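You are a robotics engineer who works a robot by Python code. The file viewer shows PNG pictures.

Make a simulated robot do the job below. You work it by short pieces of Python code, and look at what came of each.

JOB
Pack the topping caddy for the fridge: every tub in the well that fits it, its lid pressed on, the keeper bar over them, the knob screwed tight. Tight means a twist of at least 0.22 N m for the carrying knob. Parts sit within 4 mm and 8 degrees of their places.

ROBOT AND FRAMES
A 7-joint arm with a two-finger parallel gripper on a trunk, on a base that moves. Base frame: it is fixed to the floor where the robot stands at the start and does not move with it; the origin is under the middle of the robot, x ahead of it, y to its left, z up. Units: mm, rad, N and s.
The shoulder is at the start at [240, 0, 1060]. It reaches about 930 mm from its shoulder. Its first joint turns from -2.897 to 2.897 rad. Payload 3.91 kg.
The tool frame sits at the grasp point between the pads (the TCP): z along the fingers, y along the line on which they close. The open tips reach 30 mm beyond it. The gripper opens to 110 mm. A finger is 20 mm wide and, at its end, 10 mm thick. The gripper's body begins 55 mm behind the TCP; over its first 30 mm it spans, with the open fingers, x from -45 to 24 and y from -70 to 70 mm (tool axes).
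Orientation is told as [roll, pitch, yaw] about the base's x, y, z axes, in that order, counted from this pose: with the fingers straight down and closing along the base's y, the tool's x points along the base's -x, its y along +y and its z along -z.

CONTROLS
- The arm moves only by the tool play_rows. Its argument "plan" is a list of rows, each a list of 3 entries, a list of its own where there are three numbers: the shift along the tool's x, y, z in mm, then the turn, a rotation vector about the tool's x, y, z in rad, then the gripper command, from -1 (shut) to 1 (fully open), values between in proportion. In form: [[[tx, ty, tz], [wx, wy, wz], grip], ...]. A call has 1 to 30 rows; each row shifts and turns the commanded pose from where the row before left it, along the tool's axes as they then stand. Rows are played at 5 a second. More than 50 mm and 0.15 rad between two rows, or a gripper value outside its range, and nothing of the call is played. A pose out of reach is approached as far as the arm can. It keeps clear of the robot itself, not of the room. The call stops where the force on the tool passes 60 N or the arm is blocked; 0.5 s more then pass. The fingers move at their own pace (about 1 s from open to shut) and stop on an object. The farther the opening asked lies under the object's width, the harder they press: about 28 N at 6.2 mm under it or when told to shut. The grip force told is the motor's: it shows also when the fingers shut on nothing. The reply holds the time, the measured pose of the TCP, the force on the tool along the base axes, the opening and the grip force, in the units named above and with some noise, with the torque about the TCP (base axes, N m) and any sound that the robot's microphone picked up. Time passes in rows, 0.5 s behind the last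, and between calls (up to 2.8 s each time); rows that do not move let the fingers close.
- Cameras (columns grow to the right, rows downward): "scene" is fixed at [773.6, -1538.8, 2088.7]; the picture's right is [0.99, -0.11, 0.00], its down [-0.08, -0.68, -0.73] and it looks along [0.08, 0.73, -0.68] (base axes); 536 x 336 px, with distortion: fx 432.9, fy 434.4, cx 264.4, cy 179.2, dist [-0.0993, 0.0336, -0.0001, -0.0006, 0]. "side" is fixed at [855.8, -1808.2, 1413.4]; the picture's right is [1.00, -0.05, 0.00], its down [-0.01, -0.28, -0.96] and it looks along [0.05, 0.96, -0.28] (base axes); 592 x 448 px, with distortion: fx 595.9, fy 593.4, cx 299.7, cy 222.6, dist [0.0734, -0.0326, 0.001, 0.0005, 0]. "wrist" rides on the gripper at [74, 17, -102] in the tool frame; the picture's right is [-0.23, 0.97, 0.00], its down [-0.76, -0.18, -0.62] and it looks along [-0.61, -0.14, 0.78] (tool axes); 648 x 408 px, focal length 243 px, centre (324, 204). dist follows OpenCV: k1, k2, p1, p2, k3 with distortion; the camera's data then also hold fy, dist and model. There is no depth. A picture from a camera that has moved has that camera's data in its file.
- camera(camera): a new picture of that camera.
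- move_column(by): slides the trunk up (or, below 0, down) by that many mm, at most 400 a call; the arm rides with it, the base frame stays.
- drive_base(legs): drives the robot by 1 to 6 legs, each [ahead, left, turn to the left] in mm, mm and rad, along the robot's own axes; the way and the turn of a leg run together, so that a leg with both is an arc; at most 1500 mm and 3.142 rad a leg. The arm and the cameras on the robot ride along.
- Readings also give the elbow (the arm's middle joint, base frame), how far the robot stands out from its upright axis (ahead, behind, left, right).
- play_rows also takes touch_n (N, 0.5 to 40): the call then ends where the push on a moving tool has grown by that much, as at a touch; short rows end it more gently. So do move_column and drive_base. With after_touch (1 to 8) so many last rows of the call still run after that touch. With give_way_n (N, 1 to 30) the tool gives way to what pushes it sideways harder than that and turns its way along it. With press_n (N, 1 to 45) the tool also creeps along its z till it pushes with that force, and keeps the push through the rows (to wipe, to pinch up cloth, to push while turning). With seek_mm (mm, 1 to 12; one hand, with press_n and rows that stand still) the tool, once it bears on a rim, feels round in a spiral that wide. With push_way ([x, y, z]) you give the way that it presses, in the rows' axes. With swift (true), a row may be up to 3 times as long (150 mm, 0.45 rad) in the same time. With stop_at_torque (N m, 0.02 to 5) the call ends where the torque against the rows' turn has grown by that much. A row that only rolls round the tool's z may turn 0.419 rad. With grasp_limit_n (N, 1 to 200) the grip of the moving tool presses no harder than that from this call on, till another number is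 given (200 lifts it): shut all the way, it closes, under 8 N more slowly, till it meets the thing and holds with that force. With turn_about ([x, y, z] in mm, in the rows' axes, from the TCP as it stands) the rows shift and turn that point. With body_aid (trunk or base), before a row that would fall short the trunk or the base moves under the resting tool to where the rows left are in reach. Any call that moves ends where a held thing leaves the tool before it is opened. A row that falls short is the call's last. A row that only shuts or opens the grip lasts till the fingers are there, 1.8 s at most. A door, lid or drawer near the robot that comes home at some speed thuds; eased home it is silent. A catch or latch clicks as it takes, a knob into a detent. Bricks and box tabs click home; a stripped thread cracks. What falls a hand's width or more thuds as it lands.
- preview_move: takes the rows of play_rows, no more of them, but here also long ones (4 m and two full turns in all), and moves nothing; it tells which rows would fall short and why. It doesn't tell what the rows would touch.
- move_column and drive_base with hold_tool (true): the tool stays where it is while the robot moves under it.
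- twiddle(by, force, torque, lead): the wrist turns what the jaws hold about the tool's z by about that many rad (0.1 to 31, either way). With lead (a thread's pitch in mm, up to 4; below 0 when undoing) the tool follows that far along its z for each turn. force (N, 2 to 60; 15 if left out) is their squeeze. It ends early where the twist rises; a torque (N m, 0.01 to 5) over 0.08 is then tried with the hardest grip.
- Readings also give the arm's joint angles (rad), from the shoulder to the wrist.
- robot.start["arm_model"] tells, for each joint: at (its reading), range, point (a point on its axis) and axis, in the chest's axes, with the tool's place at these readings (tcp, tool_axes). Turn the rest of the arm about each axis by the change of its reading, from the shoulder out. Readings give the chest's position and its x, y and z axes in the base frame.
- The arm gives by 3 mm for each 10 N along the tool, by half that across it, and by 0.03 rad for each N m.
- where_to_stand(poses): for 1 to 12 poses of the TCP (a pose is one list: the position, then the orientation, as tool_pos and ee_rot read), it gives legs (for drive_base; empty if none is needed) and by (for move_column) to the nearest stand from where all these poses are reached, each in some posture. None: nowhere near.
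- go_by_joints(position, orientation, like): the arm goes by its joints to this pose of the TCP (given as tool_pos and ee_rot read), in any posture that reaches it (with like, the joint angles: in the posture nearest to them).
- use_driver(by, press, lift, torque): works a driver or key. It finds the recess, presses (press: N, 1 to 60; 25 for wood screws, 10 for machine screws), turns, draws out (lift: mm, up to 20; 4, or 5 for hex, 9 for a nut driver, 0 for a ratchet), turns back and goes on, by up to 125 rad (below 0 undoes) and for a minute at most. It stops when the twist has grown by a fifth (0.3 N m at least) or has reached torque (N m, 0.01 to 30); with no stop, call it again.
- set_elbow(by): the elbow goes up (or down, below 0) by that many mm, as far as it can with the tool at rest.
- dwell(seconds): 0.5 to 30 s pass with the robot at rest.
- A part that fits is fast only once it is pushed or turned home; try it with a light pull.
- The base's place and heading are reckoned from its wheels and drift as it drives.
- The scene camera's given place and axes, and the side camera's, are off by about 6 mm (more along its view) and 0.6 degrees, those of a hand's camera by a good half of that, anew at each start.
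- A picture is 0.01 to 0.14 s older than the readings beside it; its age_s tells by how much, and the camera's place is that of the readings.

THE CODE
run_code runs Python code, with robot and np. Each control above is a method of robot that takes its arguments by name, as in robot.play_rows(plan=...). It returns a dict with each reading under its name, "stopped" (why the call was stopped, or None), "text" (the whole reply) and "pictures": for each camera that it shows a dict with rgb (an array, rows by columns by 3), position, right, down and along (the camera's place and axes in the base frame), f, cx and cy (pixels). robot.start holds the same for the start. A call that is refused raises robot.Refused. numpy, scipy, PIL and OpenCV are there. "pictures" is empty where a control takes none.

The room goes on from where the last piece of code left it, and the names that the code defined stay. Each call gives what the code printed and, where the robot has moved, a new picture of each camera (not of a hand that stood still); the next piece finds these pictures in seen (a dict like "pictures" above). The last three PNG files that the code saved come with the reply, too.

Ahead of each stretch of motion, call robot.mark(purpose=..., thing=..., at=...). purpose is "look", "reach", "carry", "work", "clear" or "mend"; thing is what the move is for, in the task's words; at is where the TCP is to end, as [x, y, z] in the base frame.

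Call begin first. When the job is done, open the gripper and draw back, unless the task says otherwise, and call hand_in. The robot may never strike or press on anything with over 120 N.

Request:
begin()

```text
The code runs in /workdir/runs/start0.
time: 0.0
tool_pos: [495.4, 147.3, 1187.3]
ee_rot: [0.0, 0.002, -0.001]
ft_force: [0.0, -1.1, -0.3]
ft_torque: [0.0, 0.03, 0.01]
finger_gap: 110.0
grip_force: 0.0
joint angles: [0.62, 1.953, -0.798, 2.014, -0.824, 2.011, -1.415]
elbow: [518.0, -171.5, 1216.5]
trunk travel left (down, up): [-575.0, 107.0]
robot x, y, heading: [-0.4, -2.2, 0.002]
stands out: [589.0, 340.0, 340.0, 340.0]
chest position: [139.4, 0.2, 1059.9]
chest axes: [[1.0, 0.0, 0.0], [0.0, 1.0, 0.0], [0.0, 0.0, 1.0]]
at 0 s; pictures: scene, wrist, side
```

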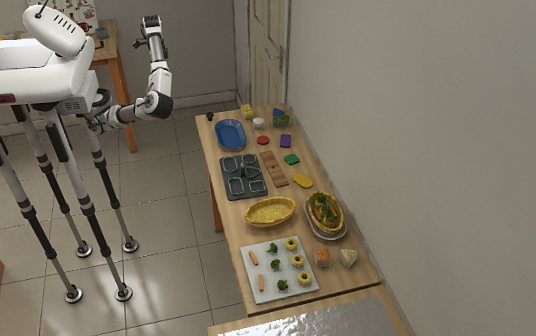

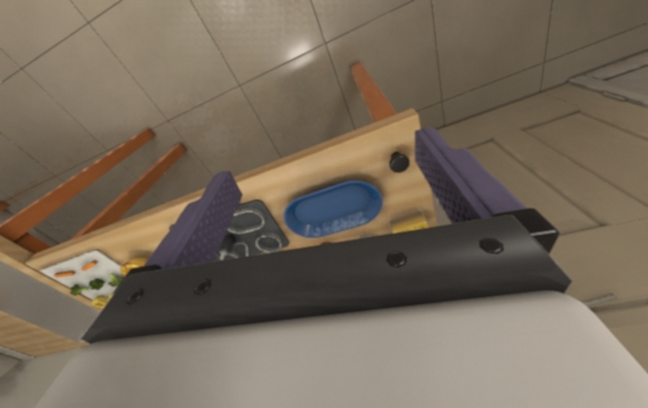

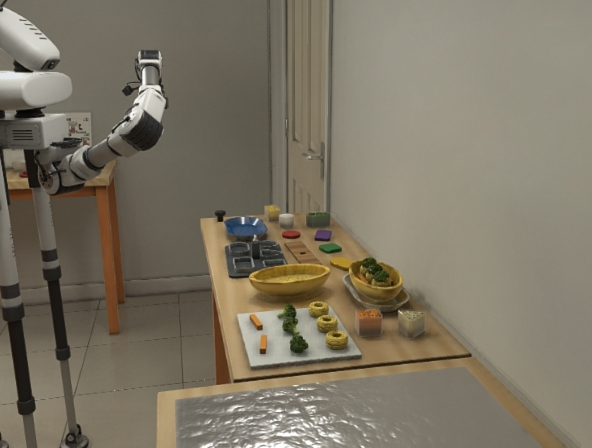

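```python
import cv2
from PIL import Image
print(robot.start.keys())
P=robot.start['pictures']
for k,v in P.items():
    print(k,{a:b for a,b in v.items() if a!='rgb'})
print(robot.start['arm_model'])
def crop(p,box,s,name):
    im=p['rgb'] if isinstance(p,dict) else p
    x0,y0,x1,y1=box
    c=cv2.resize(np.ascontiguousarray(im[y0:y1,x0:x1]),None,fx=s,fy=s,interpolation=cv2.INTER_CUBIC)
    Image.fromarray(c).save(name)
crop(P['scene'],(185,90,385,315),5,'a.png')
crop(P['side'],(190,190,480,390),4,'b.png')
crop(P['wrist'],(0,90,500,330),3,'c.png')
```

```text
dict_keys(['stopped', 'text', 'time', 'tool_pos', 'ee_rot', 'ft_force', 'ft_torque', 'finger_gap', 'grip_force', 'joint angles', 'elbow', 'trunk travel left (down, up)', 'robot x, y, heading', 'stands out', 'chest position', 'chest axes', 'pictures', 'arm_model'])
scene {'position': array([  773.6, -1538.8,  2088.7]), 'right': array([ 0.9938, -0.1112,  0.    ]), 'down': array([-0.0758, -0.6776, -0.7315]), 'along': array([ 0.0813,  0.727 , -0.6818]), 'f': 432.9, 'cx': 264.4, 'cy': 179.2, 'fy': 434.4, 'dist': array([-0.0993,  0.0336, -0.0001, -0.0006,  0.    ]), 'model': 'radial', 'age_s': 0.062}
wrist {'position': array([ 422.2,  164.1, 1289.5]), 'right': array([2.271e-01, 9.739e-01, 1.000e-04]), 'down': array([ 0.7621, -0.1779,  0.6226]), 'along': array([ 0.6063, -0.1413, -0.7825]), 'f': 243.3, 'cx': 324.0, 'cy': 204.0, 'age_s': 0.017}
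side {'position': array([  855.8, -1808.2,  1413.4]), 'right': array([ 0.9987, -0.0517,  0.    ]), 'down': array([-0.0143, -0.2763, -0.961 ]), 'along': array([ 0.0497,  0.9597, -0.2767]), 'f': 595.9, 'cx': 299.7, 'cy': 222.6, 'fy': 593.4, 'dist': array([ 0.0734, -0.0326,  0.001 ,  0.0005,  0.    ]), 'model': 'radial', 'age_s': 0.101}
{'at': [0.61994, 1.95302, -0.79692, 2.01498, -0.82345, 2.00992, -1.41511], 'range': [[-2.86234, 2.86234], [-1.15192, 2.16421], [-2.56563, 2.56563], [0.03491, 2.56563], [-2.86234, 2.86234], [-2.00713, 2.00713], [-3.00197, 3.00197]], 'point': [[100.0, 0.0, 100.0], [100.0, 0.0, 0.0], [181.6, -58.2, 40.3], [379.0, -168.2, 157.1], [390.0, -71.3, 227.8], [355.5, 147.6, 332.0], [355.5, 147.6, 262.0]], 'axis': [[0.0, 0.0, -1.0], [-0.581, -0.8139, 0.0], [0.7552, -0.5391, 0.3729], [-0.6232, -0.4138, 0.6636], [-0.1408, 0.894, 0.4253], [-0.9878, -0.1554, -0.0003], [0.0003, 0.0002, -1.0]], 'slides': [False, False, False, False, False, False, False], 'tcp': [355.5, 147.6, 127.0], 'tool_axes': [[-1.0, -0.0003, -0.0003], [-0.0003, 1.0, 0.0002], [0.0003, 0.0002, -1.0]]}
at 0 s; pictures: a.png, b.png, c.png
```

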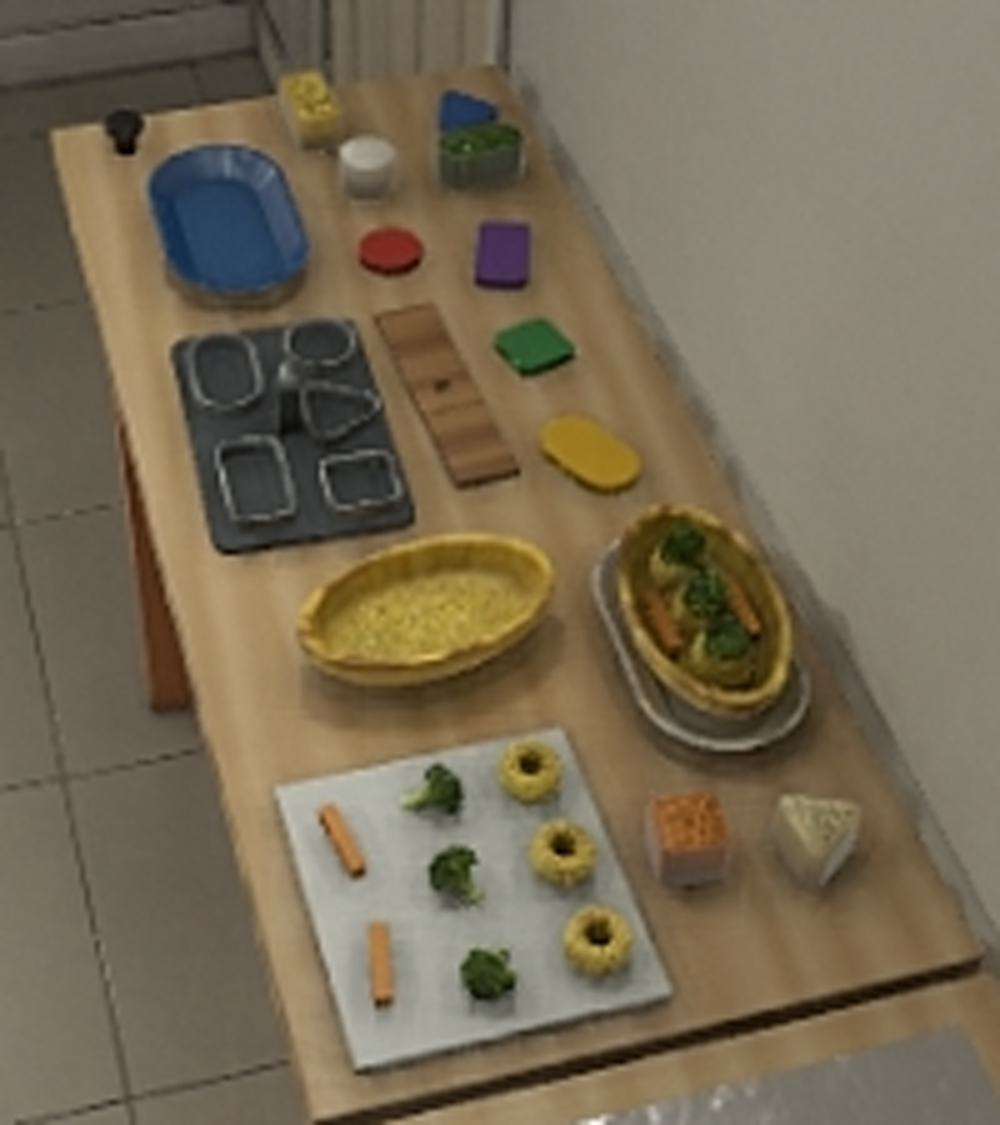

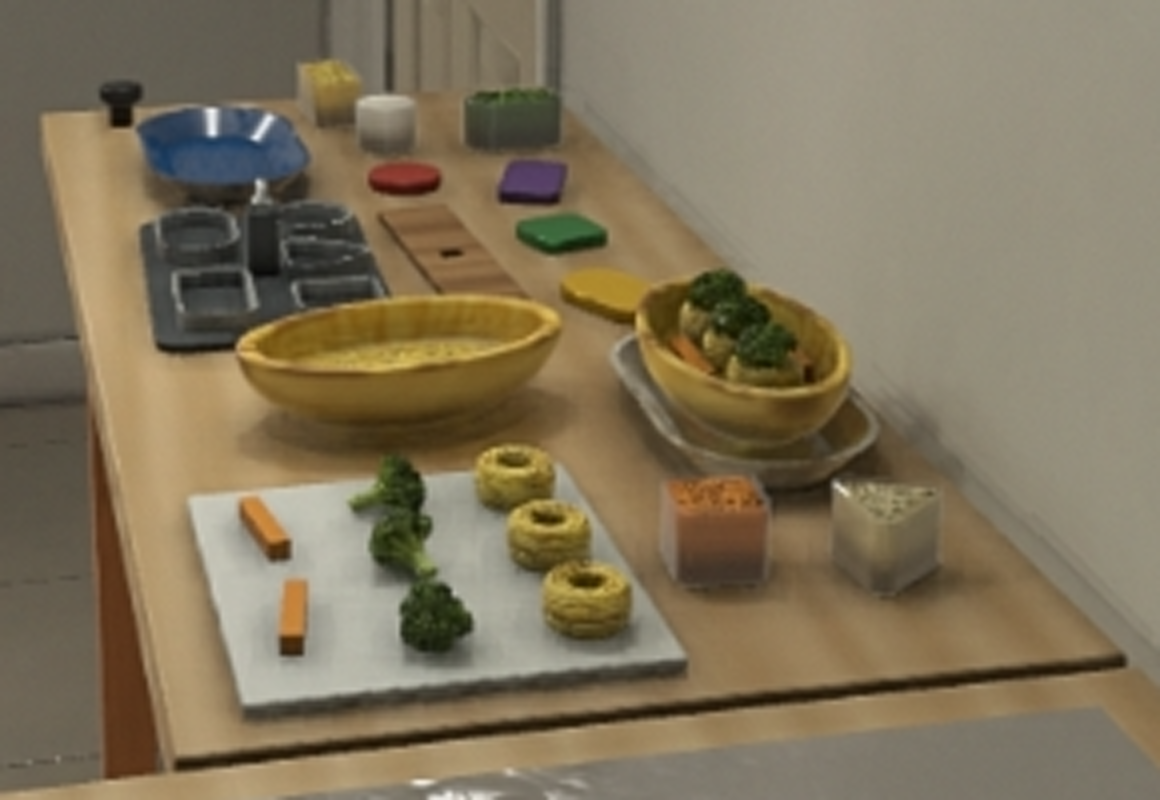

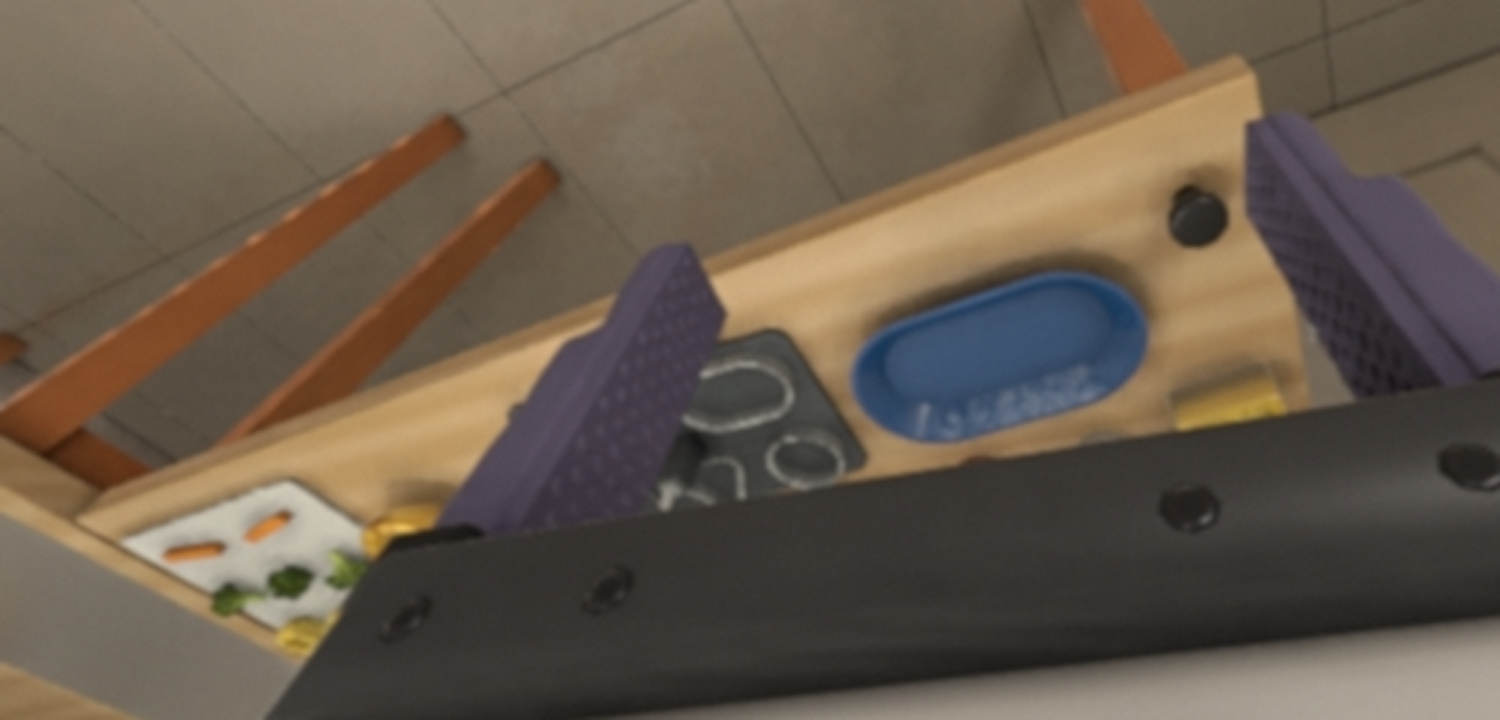

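```python
def avgcam(name,n=8):
    ims=[];p=None
    for i in range(n):
        r=robot.camera(camera=name); p=r['pictures'][name]; ims.append(p['rgb'].astype(np.float32))
    p=dict(p); p['rgb']=np.clip(np.mean(ims,0)+.5,0,255).astype(np.uint8); p['rgbf']=np.mean(ims,0)
    return p
S0=avgcam('scene',10); D0=avgcam('side',10); W0=avgcam('wrist',4)
def Kof(p): return np.array([[p['f'],0,p['cx']],[0,p.get('fy',p['f']),p['cy']],[0,0,1.]])
def Rof(p): return np.array([p['right'],p['down'],p['along']],float)
def ray(p,u,v):
    d=p.get('dist',np.zeros(5))
    x=cv2.undistortPoints(np.array([[[u,v]]],float),Kof(p),np.array(d,float))[0,0]
    r=Rof(p).T@np.array([x[0],x[1],1]); return r/np.linalg.norm(r)
def proj(p,X):
    X=np.atleast_2d(np.array(X,float)); c=(X-p['position'])@Rof(p).T
    d=p.get('dist',np.zeros(5))
    return cv2.projectPoints(c,np.zeros(3),np.zeros(3),Kof(p),np.array(d,float))[0][:,0]
def onz(p,u,v,z):
    r=ray(p,u,v); return p['position']+r*(z-p['position'][2])/r[2]
def tri(obs):
    A=np.zeros((3,3));b=np.zeros(3)
    for p,u,v in obs:
        r=ray(p,u,v);M=np.eye(3)-np.outer(r,r);A+=M;b+=M@p['position']
    X=np.linalg.solve(A,b)
    return X,[np.round(proj(p,X)[0]-[u,v],1) for p,u,v in obs]
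def gcrop(p,box,s,name,step=10,gam=1.0):
    im=p['rgb'] if isinstance(p,dict) else p
    x0,y0,x1,y1=box
    c=cv2.resize(np.ascontiguousarray(im[y0:y1,x0:x1]),None,fx=s,fy=s,interpolation=cv2.INTER_CUBIC)
    if gam!=1: c=(255*(c/255.)**gam).astype(np.uint8)
    for x in range((x0//step+1)*step,x1,step):
        X=int((x-x0+.5)*s); cv2.line(c,(X,0),(X,8),(255,0,255),1); cv2.putText(c,str(x),(X-12,20),0,0.38,(255,0,255),1)
    for y in range((y0//step+1)*step,y1,step):
        Y=int((y-y0+.5)*s); cv2.line(c,(0,Y),(8,Y),(255,0,255),1); cv2.putText(c,str(y),(10,Y+4),0,0.38,(255,0,255),1)
    Image.fromarray(c).save(name)
gcrop(S0,(190,95,325,210),9,'a.png',gam=.8)
gcrop(D0,(195,195,365,285),8,'b.png',gam=.8)
def sc(x,y): return (S0,185+(x+.5)/5-.5,90+(y+.5)/5-.5)
def sd(x,y): return (D0,190+(x+.5)/4-.5,190+(y+.5)/4-.5)
def wr(x,y): return (W0,(x+.5)/3-.5,90+(y+.5)/3-.5)
print('table corner far left',tri([sc(51,131),sd(42,114),wr(1253,72)]))
print('table near right',tri([sc(982,958),sd(1126,655)]))
print('table near left',tri([sc(312,1118),sd(175,759)]))
print('board',tri([sc(276,789),sd(190,497)]),tri([sc(357,1066),sd(244,706)]),tri([sc(671,992),sd(686,660)]))
print('knob',tri([sc(125,122),sd(122,88),wr(1198,219)]))
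print('red',tri([sc(391,247),sd(405,173)]))
print('purple',tri([sc(503,252),sd(533,177)]))
print('green',tri([sc(535,342),sd(562,227)]))
print('barhole',tri([sc(442,385),sd(452,252)]))
print('stud',tri([sc(288,362),sd(261,180)]))
print('white',tri([sc(367,153),sd(386,103)]))
print('orange',tri([sc(688,820),sd(715,492)]))
```

```text
table corner far left (array([612.01629792, 301.70950351, 830.00848004]), [array([-2.5,  1.2]), array([ 2.8, -0.7]), array([1.3, 1.7])])
table near right (array([1257.28163261, -753.22205001,  834.09142883]), [array([-1.9,  0.1]), array([ 3.4, -0.3])])
table near left (array([ 791.02380963, -818.87636902,  828.42664872]), [array([-2.1,  0.5]), array([ 3.7, -0.6])])
board (array([ 786.04314616, -558.47892381,  840.17001744]), [array([-2.1,  0.5]), array([ 3.4, -0.5])]) (array([ 822.66150631, -789.94211767,  838.27667148]), [array([-2.2,  0.5]), array([ 3.8, -0.6])]) (array([1037.95418784, -757.18578122,  838.40870242]), [array([-2.1,  0.3]), array([ 3.5, -0.5])])
knob (array([688.74997924, 257.14664893, 864.86714926]), [array([-2.6,  1.2]), array([ 2.8, -0.5]), array([1.5, 2. ])])
red (array([934.66154433,  66.12795514, 839.76392281]), [array([-2.3,  0.4]), array([ 3.3, -0.5])])
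purple (array([1038.19211439,   45.89874946,  840.87889567]), [array([-2.3,  0.4]), array([ 3.2, -0.5])])
green (array([1048.02463746,  -86.17867977,  841.21575741]), [array([-2.3,  0.4]), array([ 3.3, -0.5])])
barhole (array([ 960.21264022, -129.91274611,  837.25584509]), [array([-2. ,  0.4]), array([ 3. , -0.4])])
stud (array([ 822.81433956, -167.1252378 ,  907.70517124]), [array([-2.6,  0.5]), array([ 3.8, -0.6])])
white (array([923.02938813, 177.4281911 , 869.45694009]), [array([-2.4,  0.4]), array([ 3.3, -0.5])])
orange (array([1069.44133689, -645.04657935,  876.04194446]), [array([-1.9,  0.2]), array([ 3.1, -0.4])])
at 0 s; pictures: a.png, b.png
```

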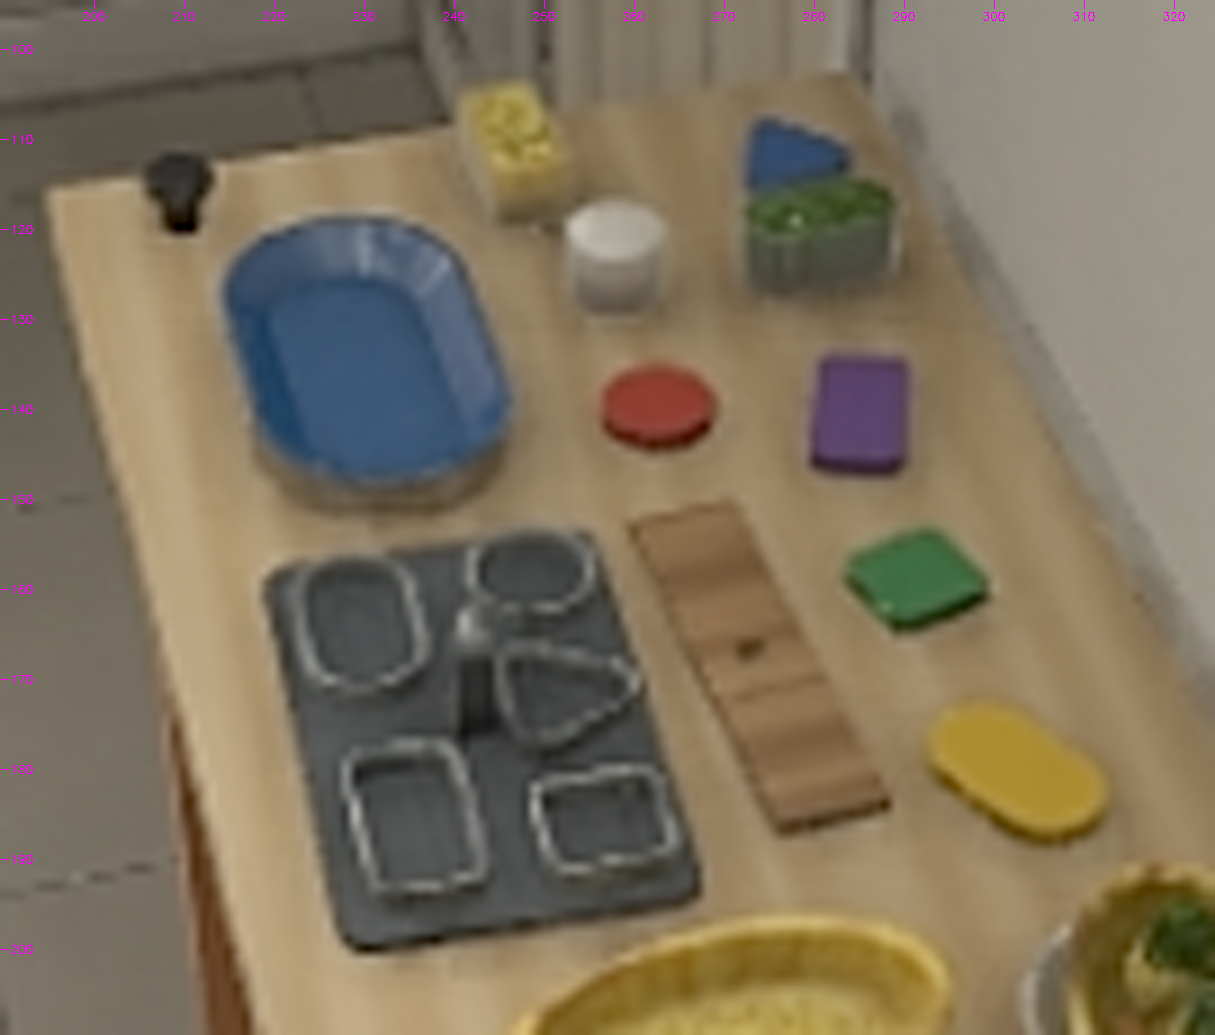

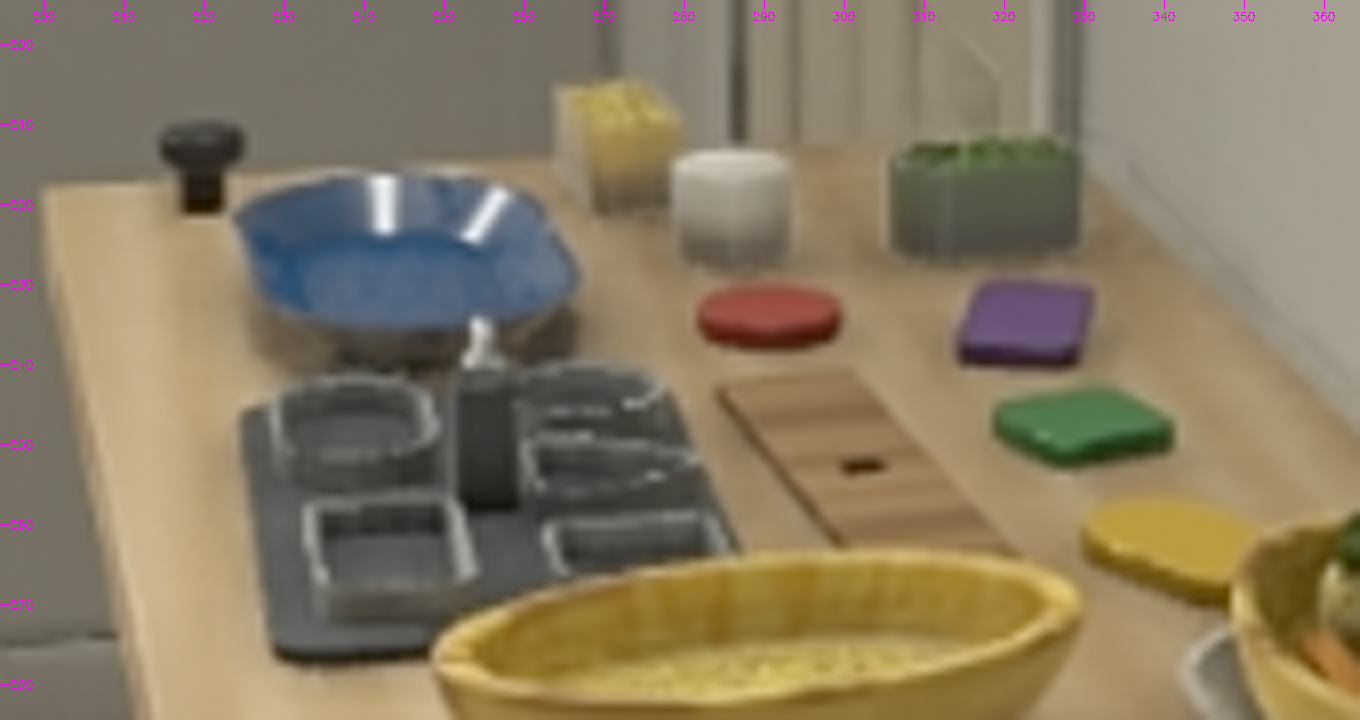

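```python
def topview(p,z,xr,yr,s,name=None,gam=.8,grid=50,ret=False):
    # picture: up = +x, left = +y
    xs=np.arange(xr[1],xr[0],-1/s); ys=np.arange(yr[1],yr[0],-1/s)
    Y,X=np.meshgrid(ys,xs)
    Pw=np.stack([X,Y,np.full_like(X,z)],-1).reshape(-1,3)
    c=(Pw-p['position'])@Rof(p).T
    x=c[:,0]/c[:,2];y=c[:,1]/c[:,2]
    d=p.get('dist',np.zeros(5)); r2=x*x+y*y; k=1+d[0]*r2+d[1]*r2*r2
    xd=x*k+2*d[2]*x*y+d[3]*(r2+2*x*x); yd=y*k+d[2]*(r2+2*y*y)+2*d[3]*x*y
    u=(xd*p['f']+p['cx']).reshape(X.shape).astype(np.float32); v=(yd*p.get('fy',p['f'])+p['cy']).reshape(X.shape).astype(np.float32)
    u[(c[:,2]<1).reshape(X.shape)]=-100
    im=cv2.remap(p['rgb'],u,v,cv2.INTER_CUBIC)
    if gam!=1: im=(255*(im/255.)**gam).astype(np.uint8)
    if grid:
        for gx in range(int(np.ceil(xr[0]/grid))*grid,int(xr[1]),grid):
            for gy in range(int(np.ceil(yr[0]/grid))*grid,int(yr[1]),grid):
                cv2.drawMarker(im,(int(round((yr[1]-gy)*s)),int(round((xr[1]-gx)*s))),(255,0,255),cv2.MARKER_CROSS,5,1)
            cv2.putText(im,str(gx),(2,int((xr[1]-gx)*s)+4),0,.4,(0,255,255),1)
        for gy in range(int(np.ceil(yr[0]/grid))*grid,int(yr[1]),grid):
            cv2.putText(im,str(gy),(int((yr[1]-gy)*s)-14,12),0,.4,(0,255,255),1)
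    if name: Image.fromarray(im).save(name)
    return im
topview(S0,840,(580,1300),(-850,420),1.2,'a.png');
topview(S0,850,(680,1150),(-350,100),2.5,'b.png');
def pose(x,y,z,yaw): return [x,y,z,0,0,yaw]
for name,ps in dict(all=[pose(1150,-650,880,0),pose(1069,-645,880,0),pose(1050,290,860,0),pose(780,-230,890,0),pose(780,-100,890,0),pose(689,257,880,0)],
   right=[pose(1150,-650,880,0),pose(1069,-645,880,0),pose(860,-230,890,0),pose(860,-160,890,0)],
   left=[pose(1050,290,860,0),pose(780,-230,890,0),pose(780,-100,890,0),pose(689,257,880,0),pose(1090,-230,860,0)]).items():
    try:
        r=robot.where_to_stand(poses=ps); print(name,r['text'])
    except Exception as e: print(name,e)
```

```text
all legs: None
by: None
right legs: [[375.0, -450.0, 0.0]]
by: 0.0
left legs: [[375.0, 0.0, 0.0]]
by: -200.0
at 0 s; pictures: scene, wrist, side, a.png, b.png
```

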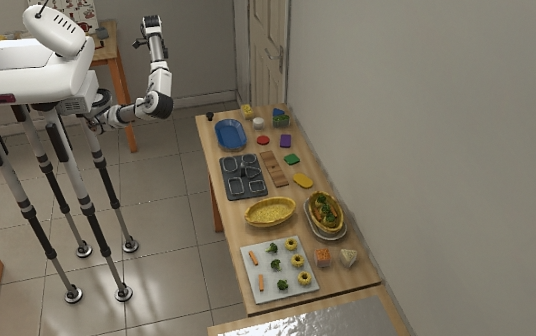

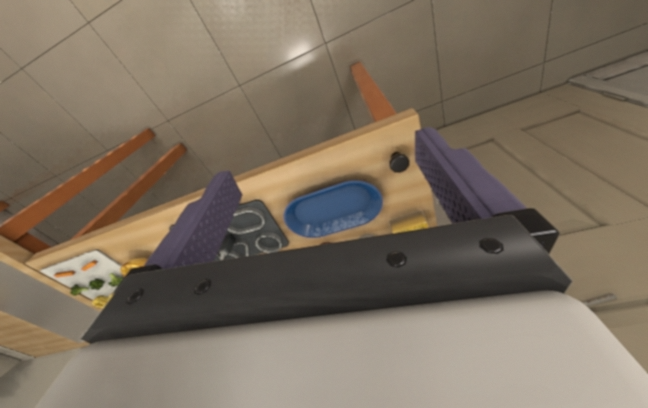

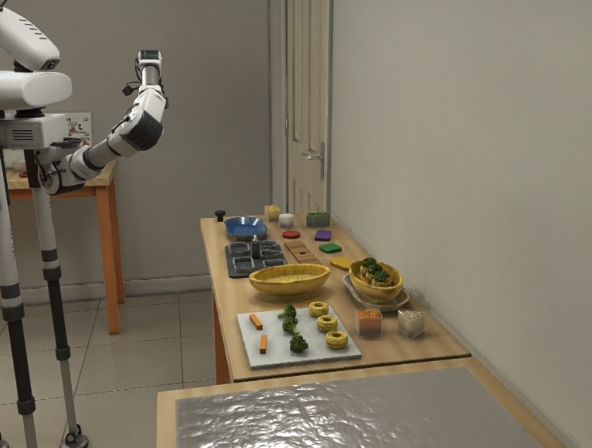

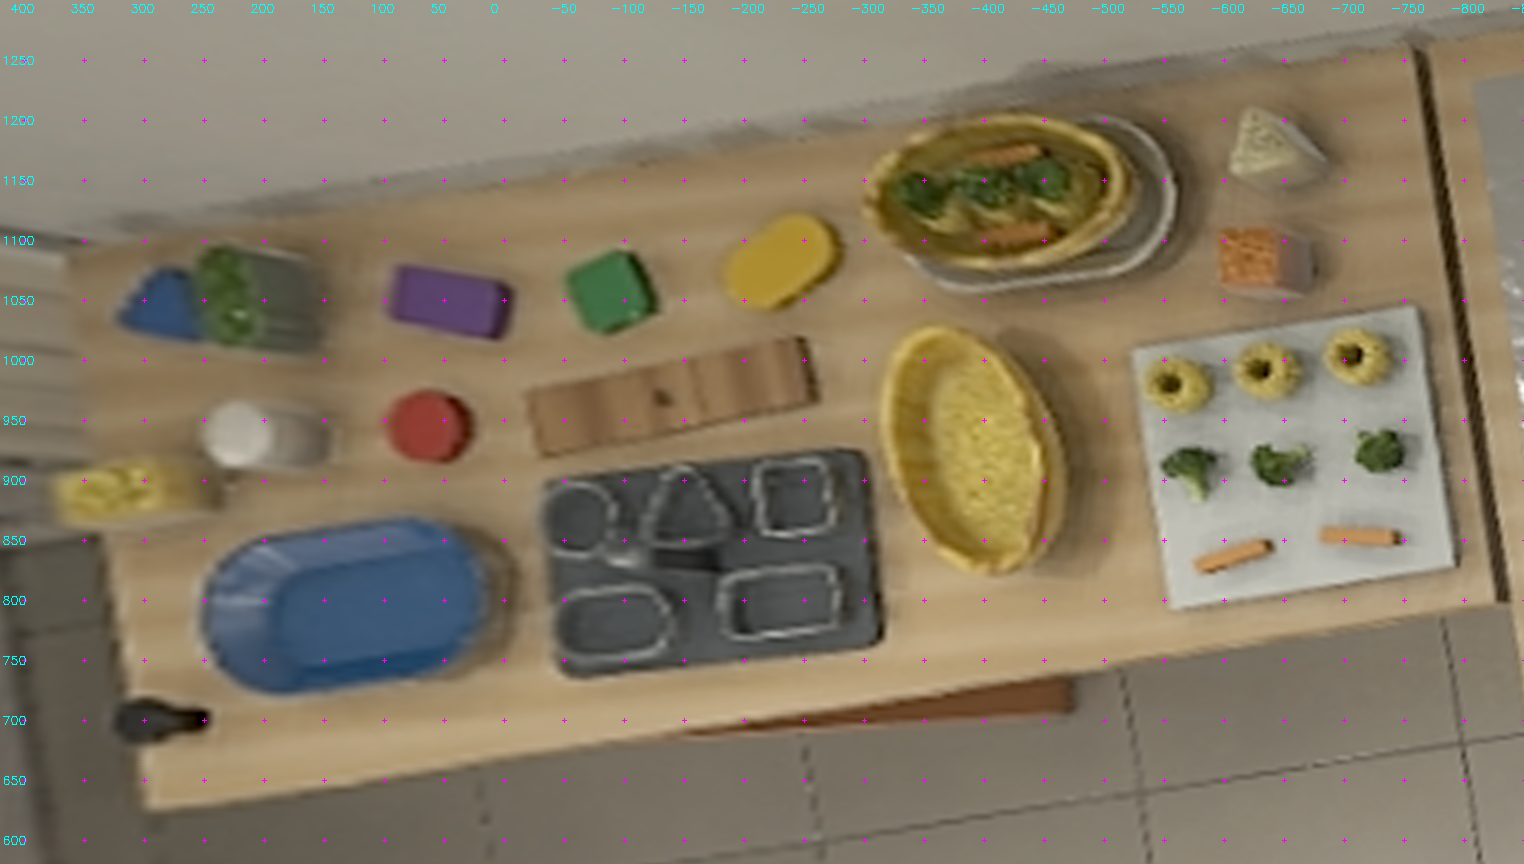

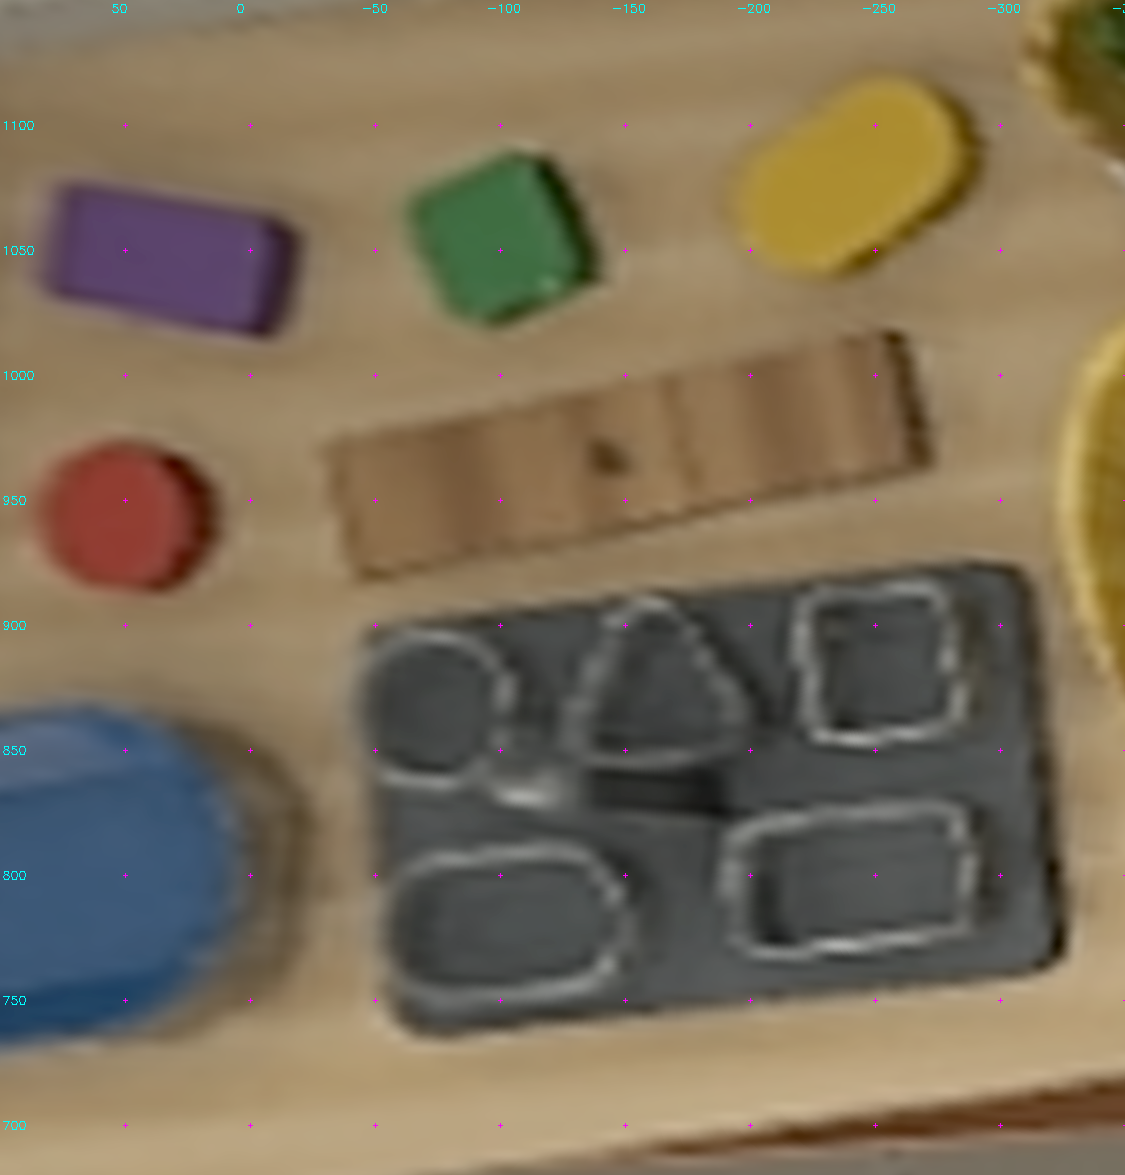

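```python
from scipy.spatial.transform import Rotation as Rot
for uv in [(83,248),(130,244),(73,294),(123,292)]: print(onz(S0,*uv,20).round())
print('leg of table',onz(S0,218,231,0))
gcrop(S0,(0,0,200,320),4,'a.png',step=20,gam=.8)
gcrop(D0,(0,0,240,448),3,'b.png',step=20,gam=.8)
AM=robot.start['arm_model']
q0=np.array(AM['at']);QR=np.array(AM['range']);JP=np.array(AM['point']);JA=np.array(AM['axis']);JA/=np.linalg.norm(JA,axis=1)[:,None]
TA=np.array(AM['tool_axes']).T
def fk(q):
    R=np.eye(3);t=np.zeros(3);pts=[];axs=[]
    for i in range(7):
        p=R@JP[i]+t;a=R@JA[i];pts.append(p);axs.append(a)
        Ri=Rot.from_rotvec(a*(q[i]-q0[i])).as_matrix()
        R=Ri@R;t=Ri@(t-p)+p
    return R@np.array(AM['tcp'])+t,R@TA,np.array(pts),np.array(axs)
p,R,pts,axs=fk(np.zeros(7));print(p.round(),R.round(2),pts.round(),axs.round(2))
```

```text
[-145.  181.   20.]
[141. 184.  20.]
[-142. -143.   20.]
[ 138. -156.   20.]
leg of table [679.854132   247.70154811   0.        ]
[ 100.   -0. -925.] [[-1.  0. -0.]
 [ 0.  1. -0.]
 [ 0. -0. -1.]] [[ 100.    0.  100.]
 [ 100.    0.    0.]
 [ 100.    0. -108.]
 [ 135.    0. -360.]
 [ 100.    0. -475.]
 [ 100.   -0. -720.]
 [ 100.   -0. -790.]] [[ 0.  0. -1.]
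 [-0. -1.  0.]
 [-0. -0. -1.]
 [ 0. -1.  0.]
 [-0. -0. -1.]
 [-0. -1.  0.]
 [-0. -0. -1.]]
at 0 s; pictures: a.png, b.png
```

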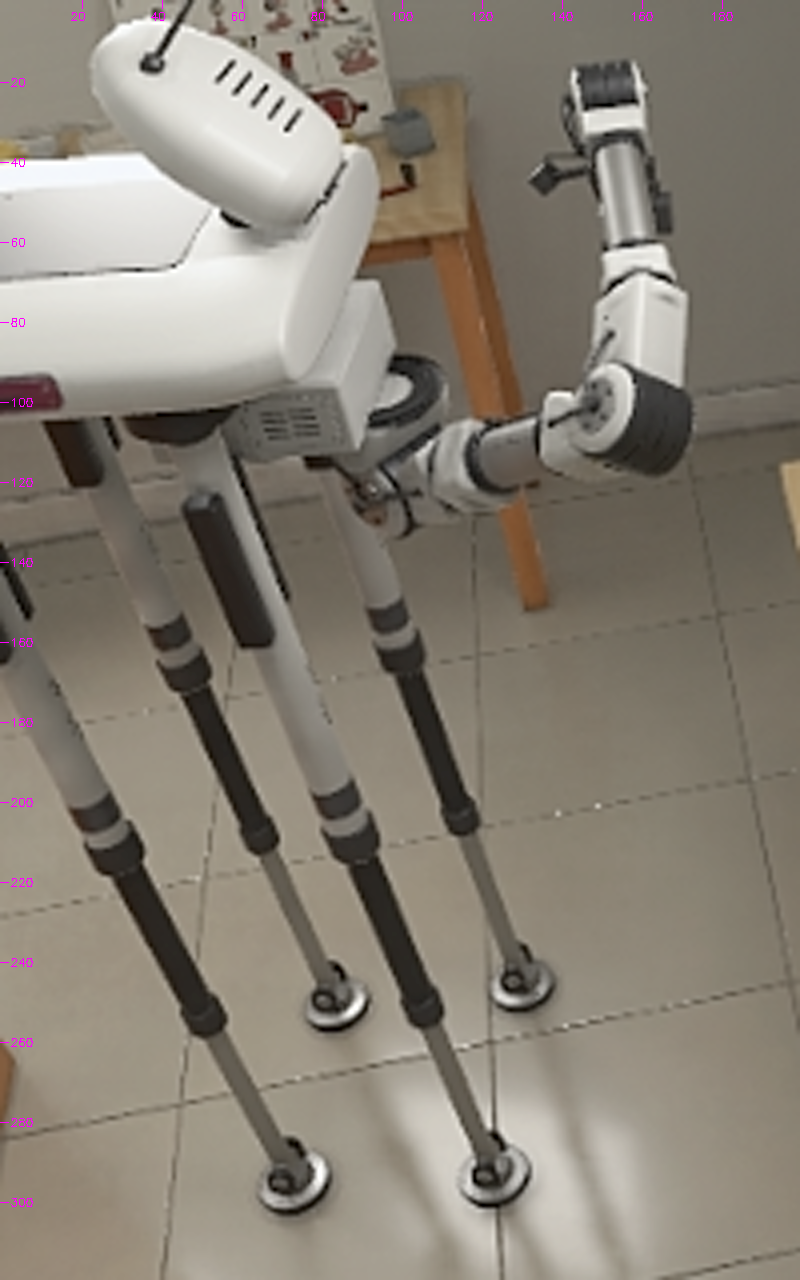

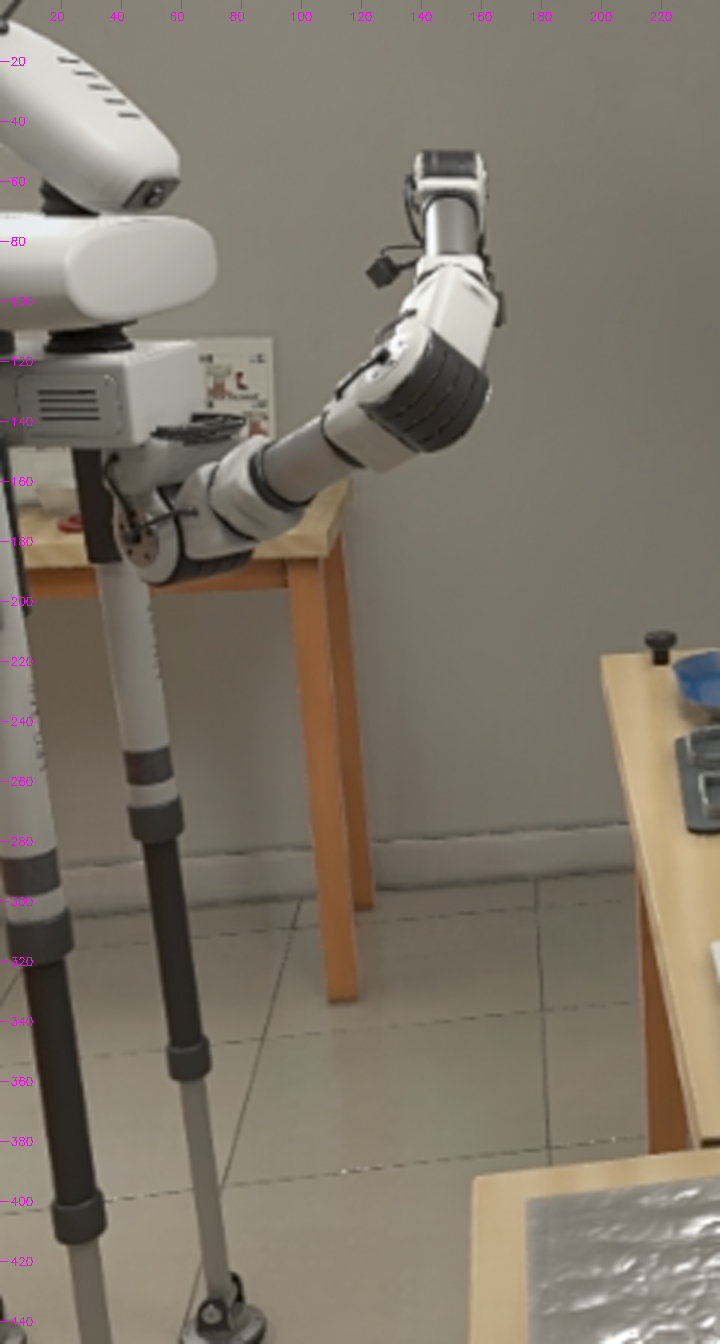

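```python
from scipy.optimize import least_squares
R0=np.diag([-1.,1,-1])
def Rrpy(rpy): return Rot.from_euler('xyz',rpy).as_matrix()@R0
def Ryaw(deg): return Rrpy([0,0,np.radians(deg)])
def ik(p,R,base,qi,zc=1060):
    bx,by,h=base; Rb=Rot.from_euler('z',h).as_matrix()
    pc=Rb.T@(np.array(p,float)-[bx,by,zc])-[140,0,0]; Rc=Rb.T@R
    mid=QR.mean(1);hw=(QR[:,1]-QR[:,0])/2
    def f(q):
        a,b,pts,_=fk(q)
        return np.r_[a-pc,300*Rot.from_matrix(b@Rc.T).as_rotvec(),1.0*((q-mid)/hw)**3,0.01*(pts[3,2]-60)]
    s=least_squares(f,np.clip(qi,QR[:,0]+1e-3,QR[:,1]-1e-3),bounds=(QR[:,0],QR[:,1]))
    a,b,pts,_=fk(s.x)
    return s.x,np.linalg.norm(s.fun[:6]),Rb@(pts[3]+[140,0,0])+[bx,by,zc]
def chk(base,L,zc=1060):
    q=q0.copy()
    for n,p,y in L:
        q,e,el=ik(p,Ryaw(y),base,q,zc); print(n,y,q.round(2),round(e,1),el.round())
chk((340,-400,0),[('view',(850,-250,1000),0),('tri',(1160,-650,880),-8),('triup',(1160,-650,1000),-8),('triw',(868,-162,885),-24),('sq',(1075,-645,880),0),('sqw',(885,-252,885),6)])
print()
chk((230,0,0),[('white',(925,177,880),0),('w',(866,-75,885),6),('green',(1045,170,880),0),('g',(781,-103,885),96),('corn',(880,280,880),96),('c',(798,-240,885),96),('g',(781,-103,885),-84),('corn',(880,280,880),-84),('c',(798,-240,885),-84),
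 ('blue',(1045,285,862),0),('yel',(1080,-230,862),120),('yel',(1080,-230,862),-60),('pur',(1050,45,862),80),('pur',(1050,45,862),-100),('knob',(690,255,890),0),('post',(830,-170,950),0)])
topview(S0,878,(1000,1260),(-760,-540),4,'a.png');
topview(S0,878,(820,1120),(100,380),4,'b.png');
```

```text
view 0 [ 0.7   1.73 -1.16  2.35 -1.16  1.74 -1.42] 0.0 [ 871. -603. 1130.]
tri -8 [ 1.01  1.72 -1.72  1.21 -1.38  1.49 -2.82] 0.0 [ 800. -683. 1108.]
triup -8 [ 0.98  1.75 -1.43  1.12 -1.47  1.77 -2.84] 0.0 [ 807. -673. 1129.]
triw -24 [ 0.44  1.73 -1.56  2.25 -1.44  1.48 -0.92] 0.0 [ 917. -519. 1117.]
sq 0 [ 1.26  1.72 -1.66  1.6  -1.42  1.48 -2.81] 0.0 [ 724. -728. 1112.]
sqw 6 [ 0.74  1.73 -1.54  2.36 -1.44  1.48 -1.63] 0.0 [ 867. -612. 1117.]

white 0 [ 0.56  1.73 -1.63  1.85 -1.43  1.47 -1.86] 0.0 [ 791. -158. 1115.]
w 6 [ 1.27  1.73 -1.57  2.15 -1.44  1.49 -2.37] 0.0 [ 610. -329. 1116.]
green 0 [ 0.4   1.73 -1.7   1.38 -1.39  1.48 -2.18] 0.0 [ 812. -105. 1112.]
g 96 [ 1.07  1.43 -1.35  2.57 -1.47  2.01 -3.  ] 167.4 [ 671. -297. 1016.]
corn 96 [ 0.3   1.67 -1.59  1.96 -1.57  1.54 -3.  ] 64.5 [ 823.  -72. 1096.]
c 96 [ 1.34  2.16 -2.49  2.38 -2.68  0.44 -3.  ] 203.4 [ 562. -301. 1238.]
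g -84 [ 1.53  1.73 -1.53  2.39 -1.44  1.48 -0.81] 0.0 [ 521. -353. 1117.]
corn -84 [ 0.31  1.73 -1.63  1.82 -1.43  1.47 -0.18] 0.0 [ 819.  -75. 1115.]
c -84 [ 1.71  1.73 -1.57  2.14 -1.44  1.48 -1.25] 0.0 [ 457. -357. 1117.]
blue 0 [ 0.1   1.72 -1.78  1.15 -1.35  1.44 -2.12] 0.0 [ 829.   -2. 1107.]
yel 120 [ 0.94  2.16 -2.57  1.58 -2.86 -0.45 -2.98] 193.9 [ 672. -242. 1237.]
yel -60 [ 0.89  1.72 -1.8   1.09 -1.33  1.44 -1.93] 0.0 [ 721. -256. 1106.]
pur 80 [ 0.55  2.15 -2.18  1.93 -1.57  0.81 -3.  ] 139.7 [ 751. -140. 1239.]
pur -100 [ 0.65  1.73 -1.73  1.47 -1.4   1.43 -0.6 ] 0.0 [ 776. -187. 1111.]
knob 0 [ 0.33  1.73 -1.52  2.36 -1.43  1.49 -1.11] 0.0 [ 817.  -83. 1118.]
post 0 [ 1.53  1.72 -1.39  2.13 -1.34  1.64 -2.51] 0.0 [ 520. -353. 1121.]
at 0 s; pictures: a.png, b.png
```

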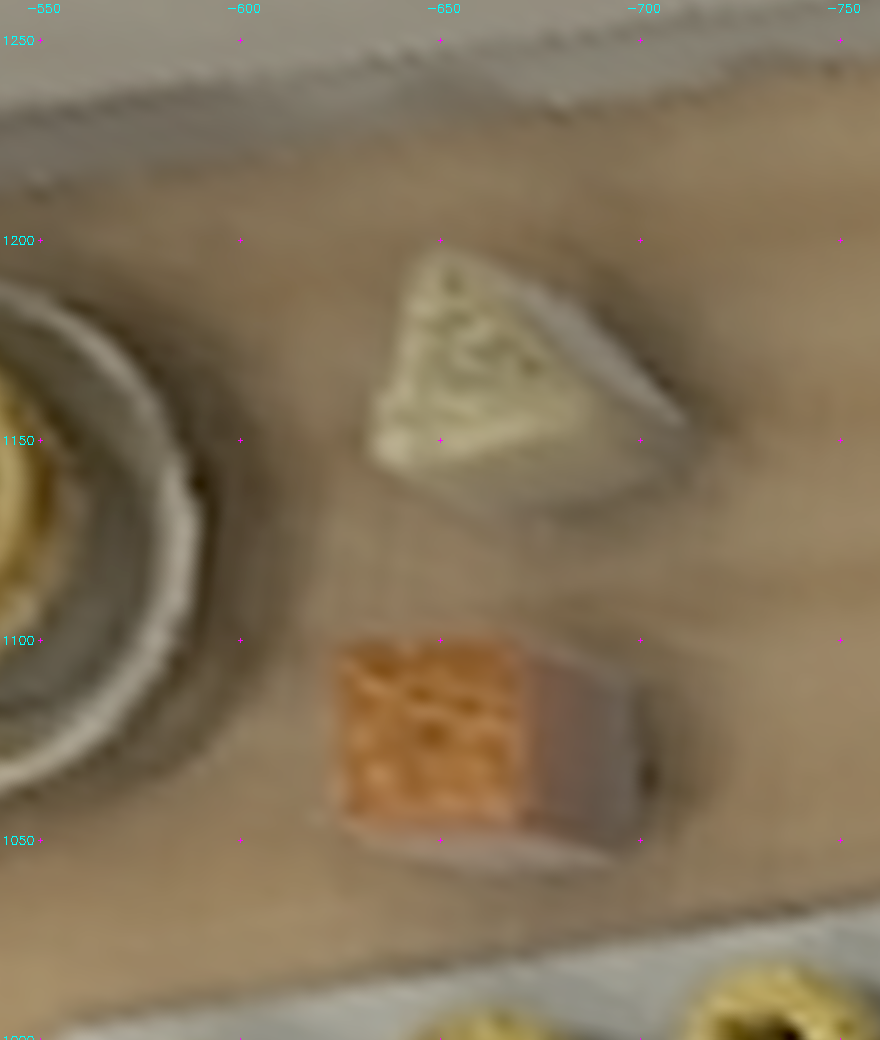

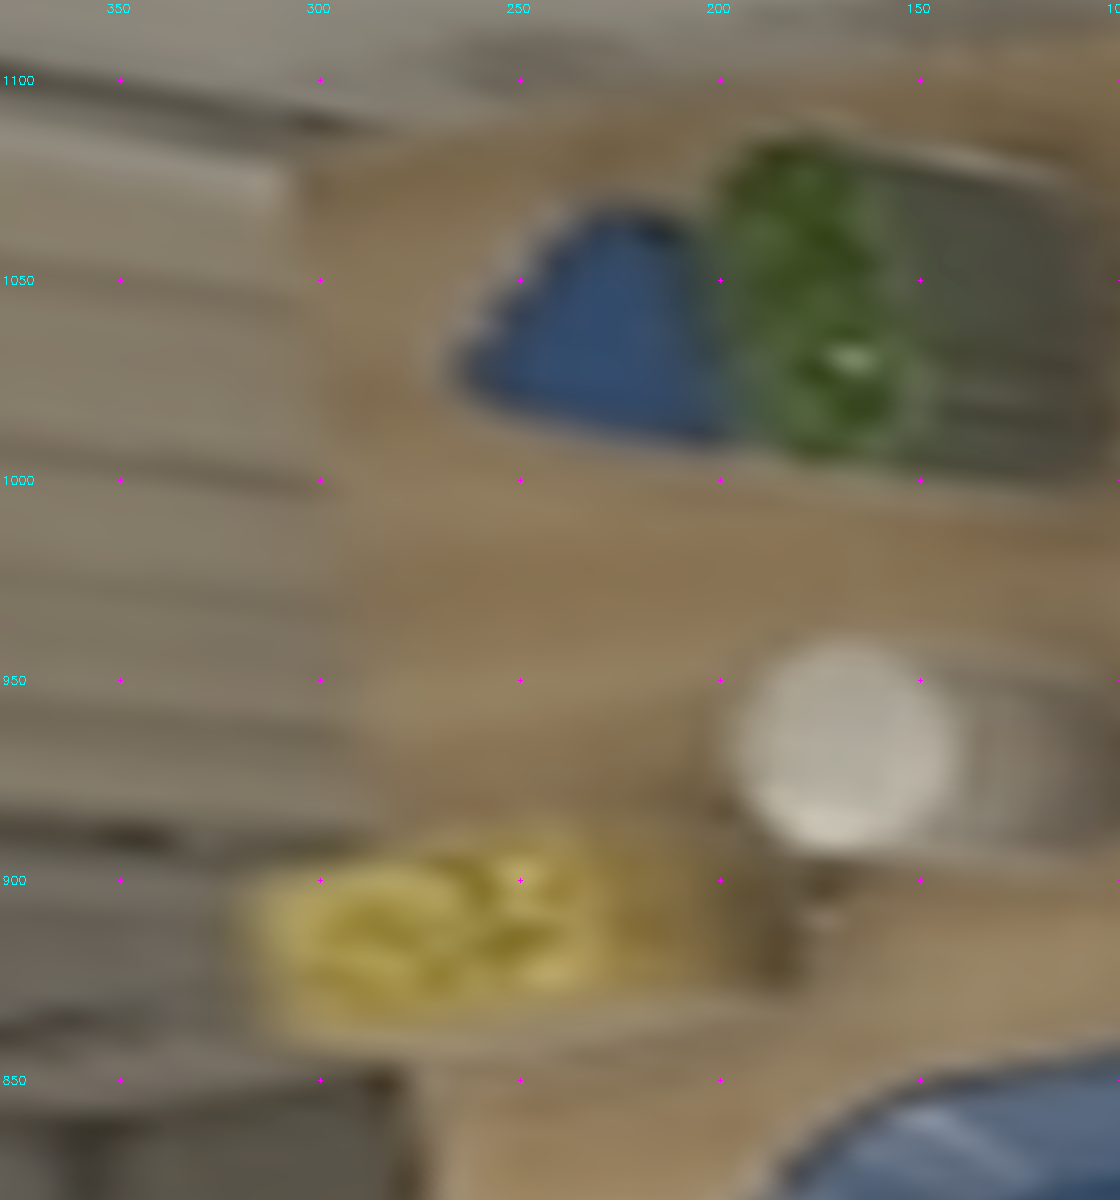

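```python
LOG=[]
def rd():
    return robot.camera(camera='wrist')
def show(r):
    print({k:(np.round(r[k],3).tolist() if k!='stopped' else r[k]) for k in ['time','stopped','tool_pos','ee_rot','ft_force','ft_torque','finger_gap','grip_force','joint angles','elbow','robot x, y, heading','chest position'] if k in r})
VIEWS={}
def snap(name,n=6):
    ims=[];ps=[];rs=[];cp=[];cR=[];gap=[]
    for i in range(n):
        r=robot.camera(camera='wrist');p=r['pictures']['wrist'];ims.append(p['rgb'].astype(np.float32));cp.append(p['position']);cR.append(Rof(p))
        if 'tool_pos' in r: ps.append(r['tool_pos']);rs.append(r['ee_rot']);gap.append(r['finger_gap'])
    p=dict(p);p['rgbf']=np.mean(ims,0);p['rgb']=np.clip(p['rgbf']+.5,0,255).astype(np.uint8)
    p['position']=np.mean(cp,0);Rm=Rot.from_matrix(np.array(cR)).mean().as_matrix();p['right'],p['down'],p['along']=Rm
    p['sd']=np.std(cp,0)
    if ps: p['tp']=np.mean(ps,0);p['tR']=Rrpy(np.mean(rs,0));p['gap']=np.mean(gap)
    VIEWS[name]=p
    return p
r=rd();print(r.keys(),r['text'])
V=snap('start');print(V['sd'],V['position'])
robot.mark(purpose='reach',thing='triangular tub',at=[1160,-655,885])
r=robot.drive_base(legs=[[340,-450,0]]);print(r['text'])
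```

```text
dict_keys(['stopped', 'text', 'taken', 'pictures']) taken
[0. 0. 0.] [ 422.2  164.1 1289.5]
time: 4.3
tool_pos: [831.0, -301.9, 1187.8]
ee_rot: [-0.001, 0.0, 0.016]
ft_force: [-0.3, 0.7, 0.8]
ft_torque: [0.04, 0.0, 0.02]
finger_gap: 110.0
grip_force: 0.1
joint angles: [0.62, 1.953, -0.798, 2.014, -0.824, 2.011, -1.415]
elbow: [858.7, -616.2, 1217.5]
trunk travel left (down, up): [-575.0, 107.0]
robot x, y, heading: [336.0, -458.0, 0.012]
stands out: [589.0, 340.0, 340.0, 340.0]
chest position: [477.4, -453.5, 1059.9]
chest axes: [[0.9999, 0.0147, -0.0002], [-0.0147, 0.9999, 0.0003], [0.0002, -0.0003, 1.0]]
at 4 s; pictures: scene, wrist, side
```

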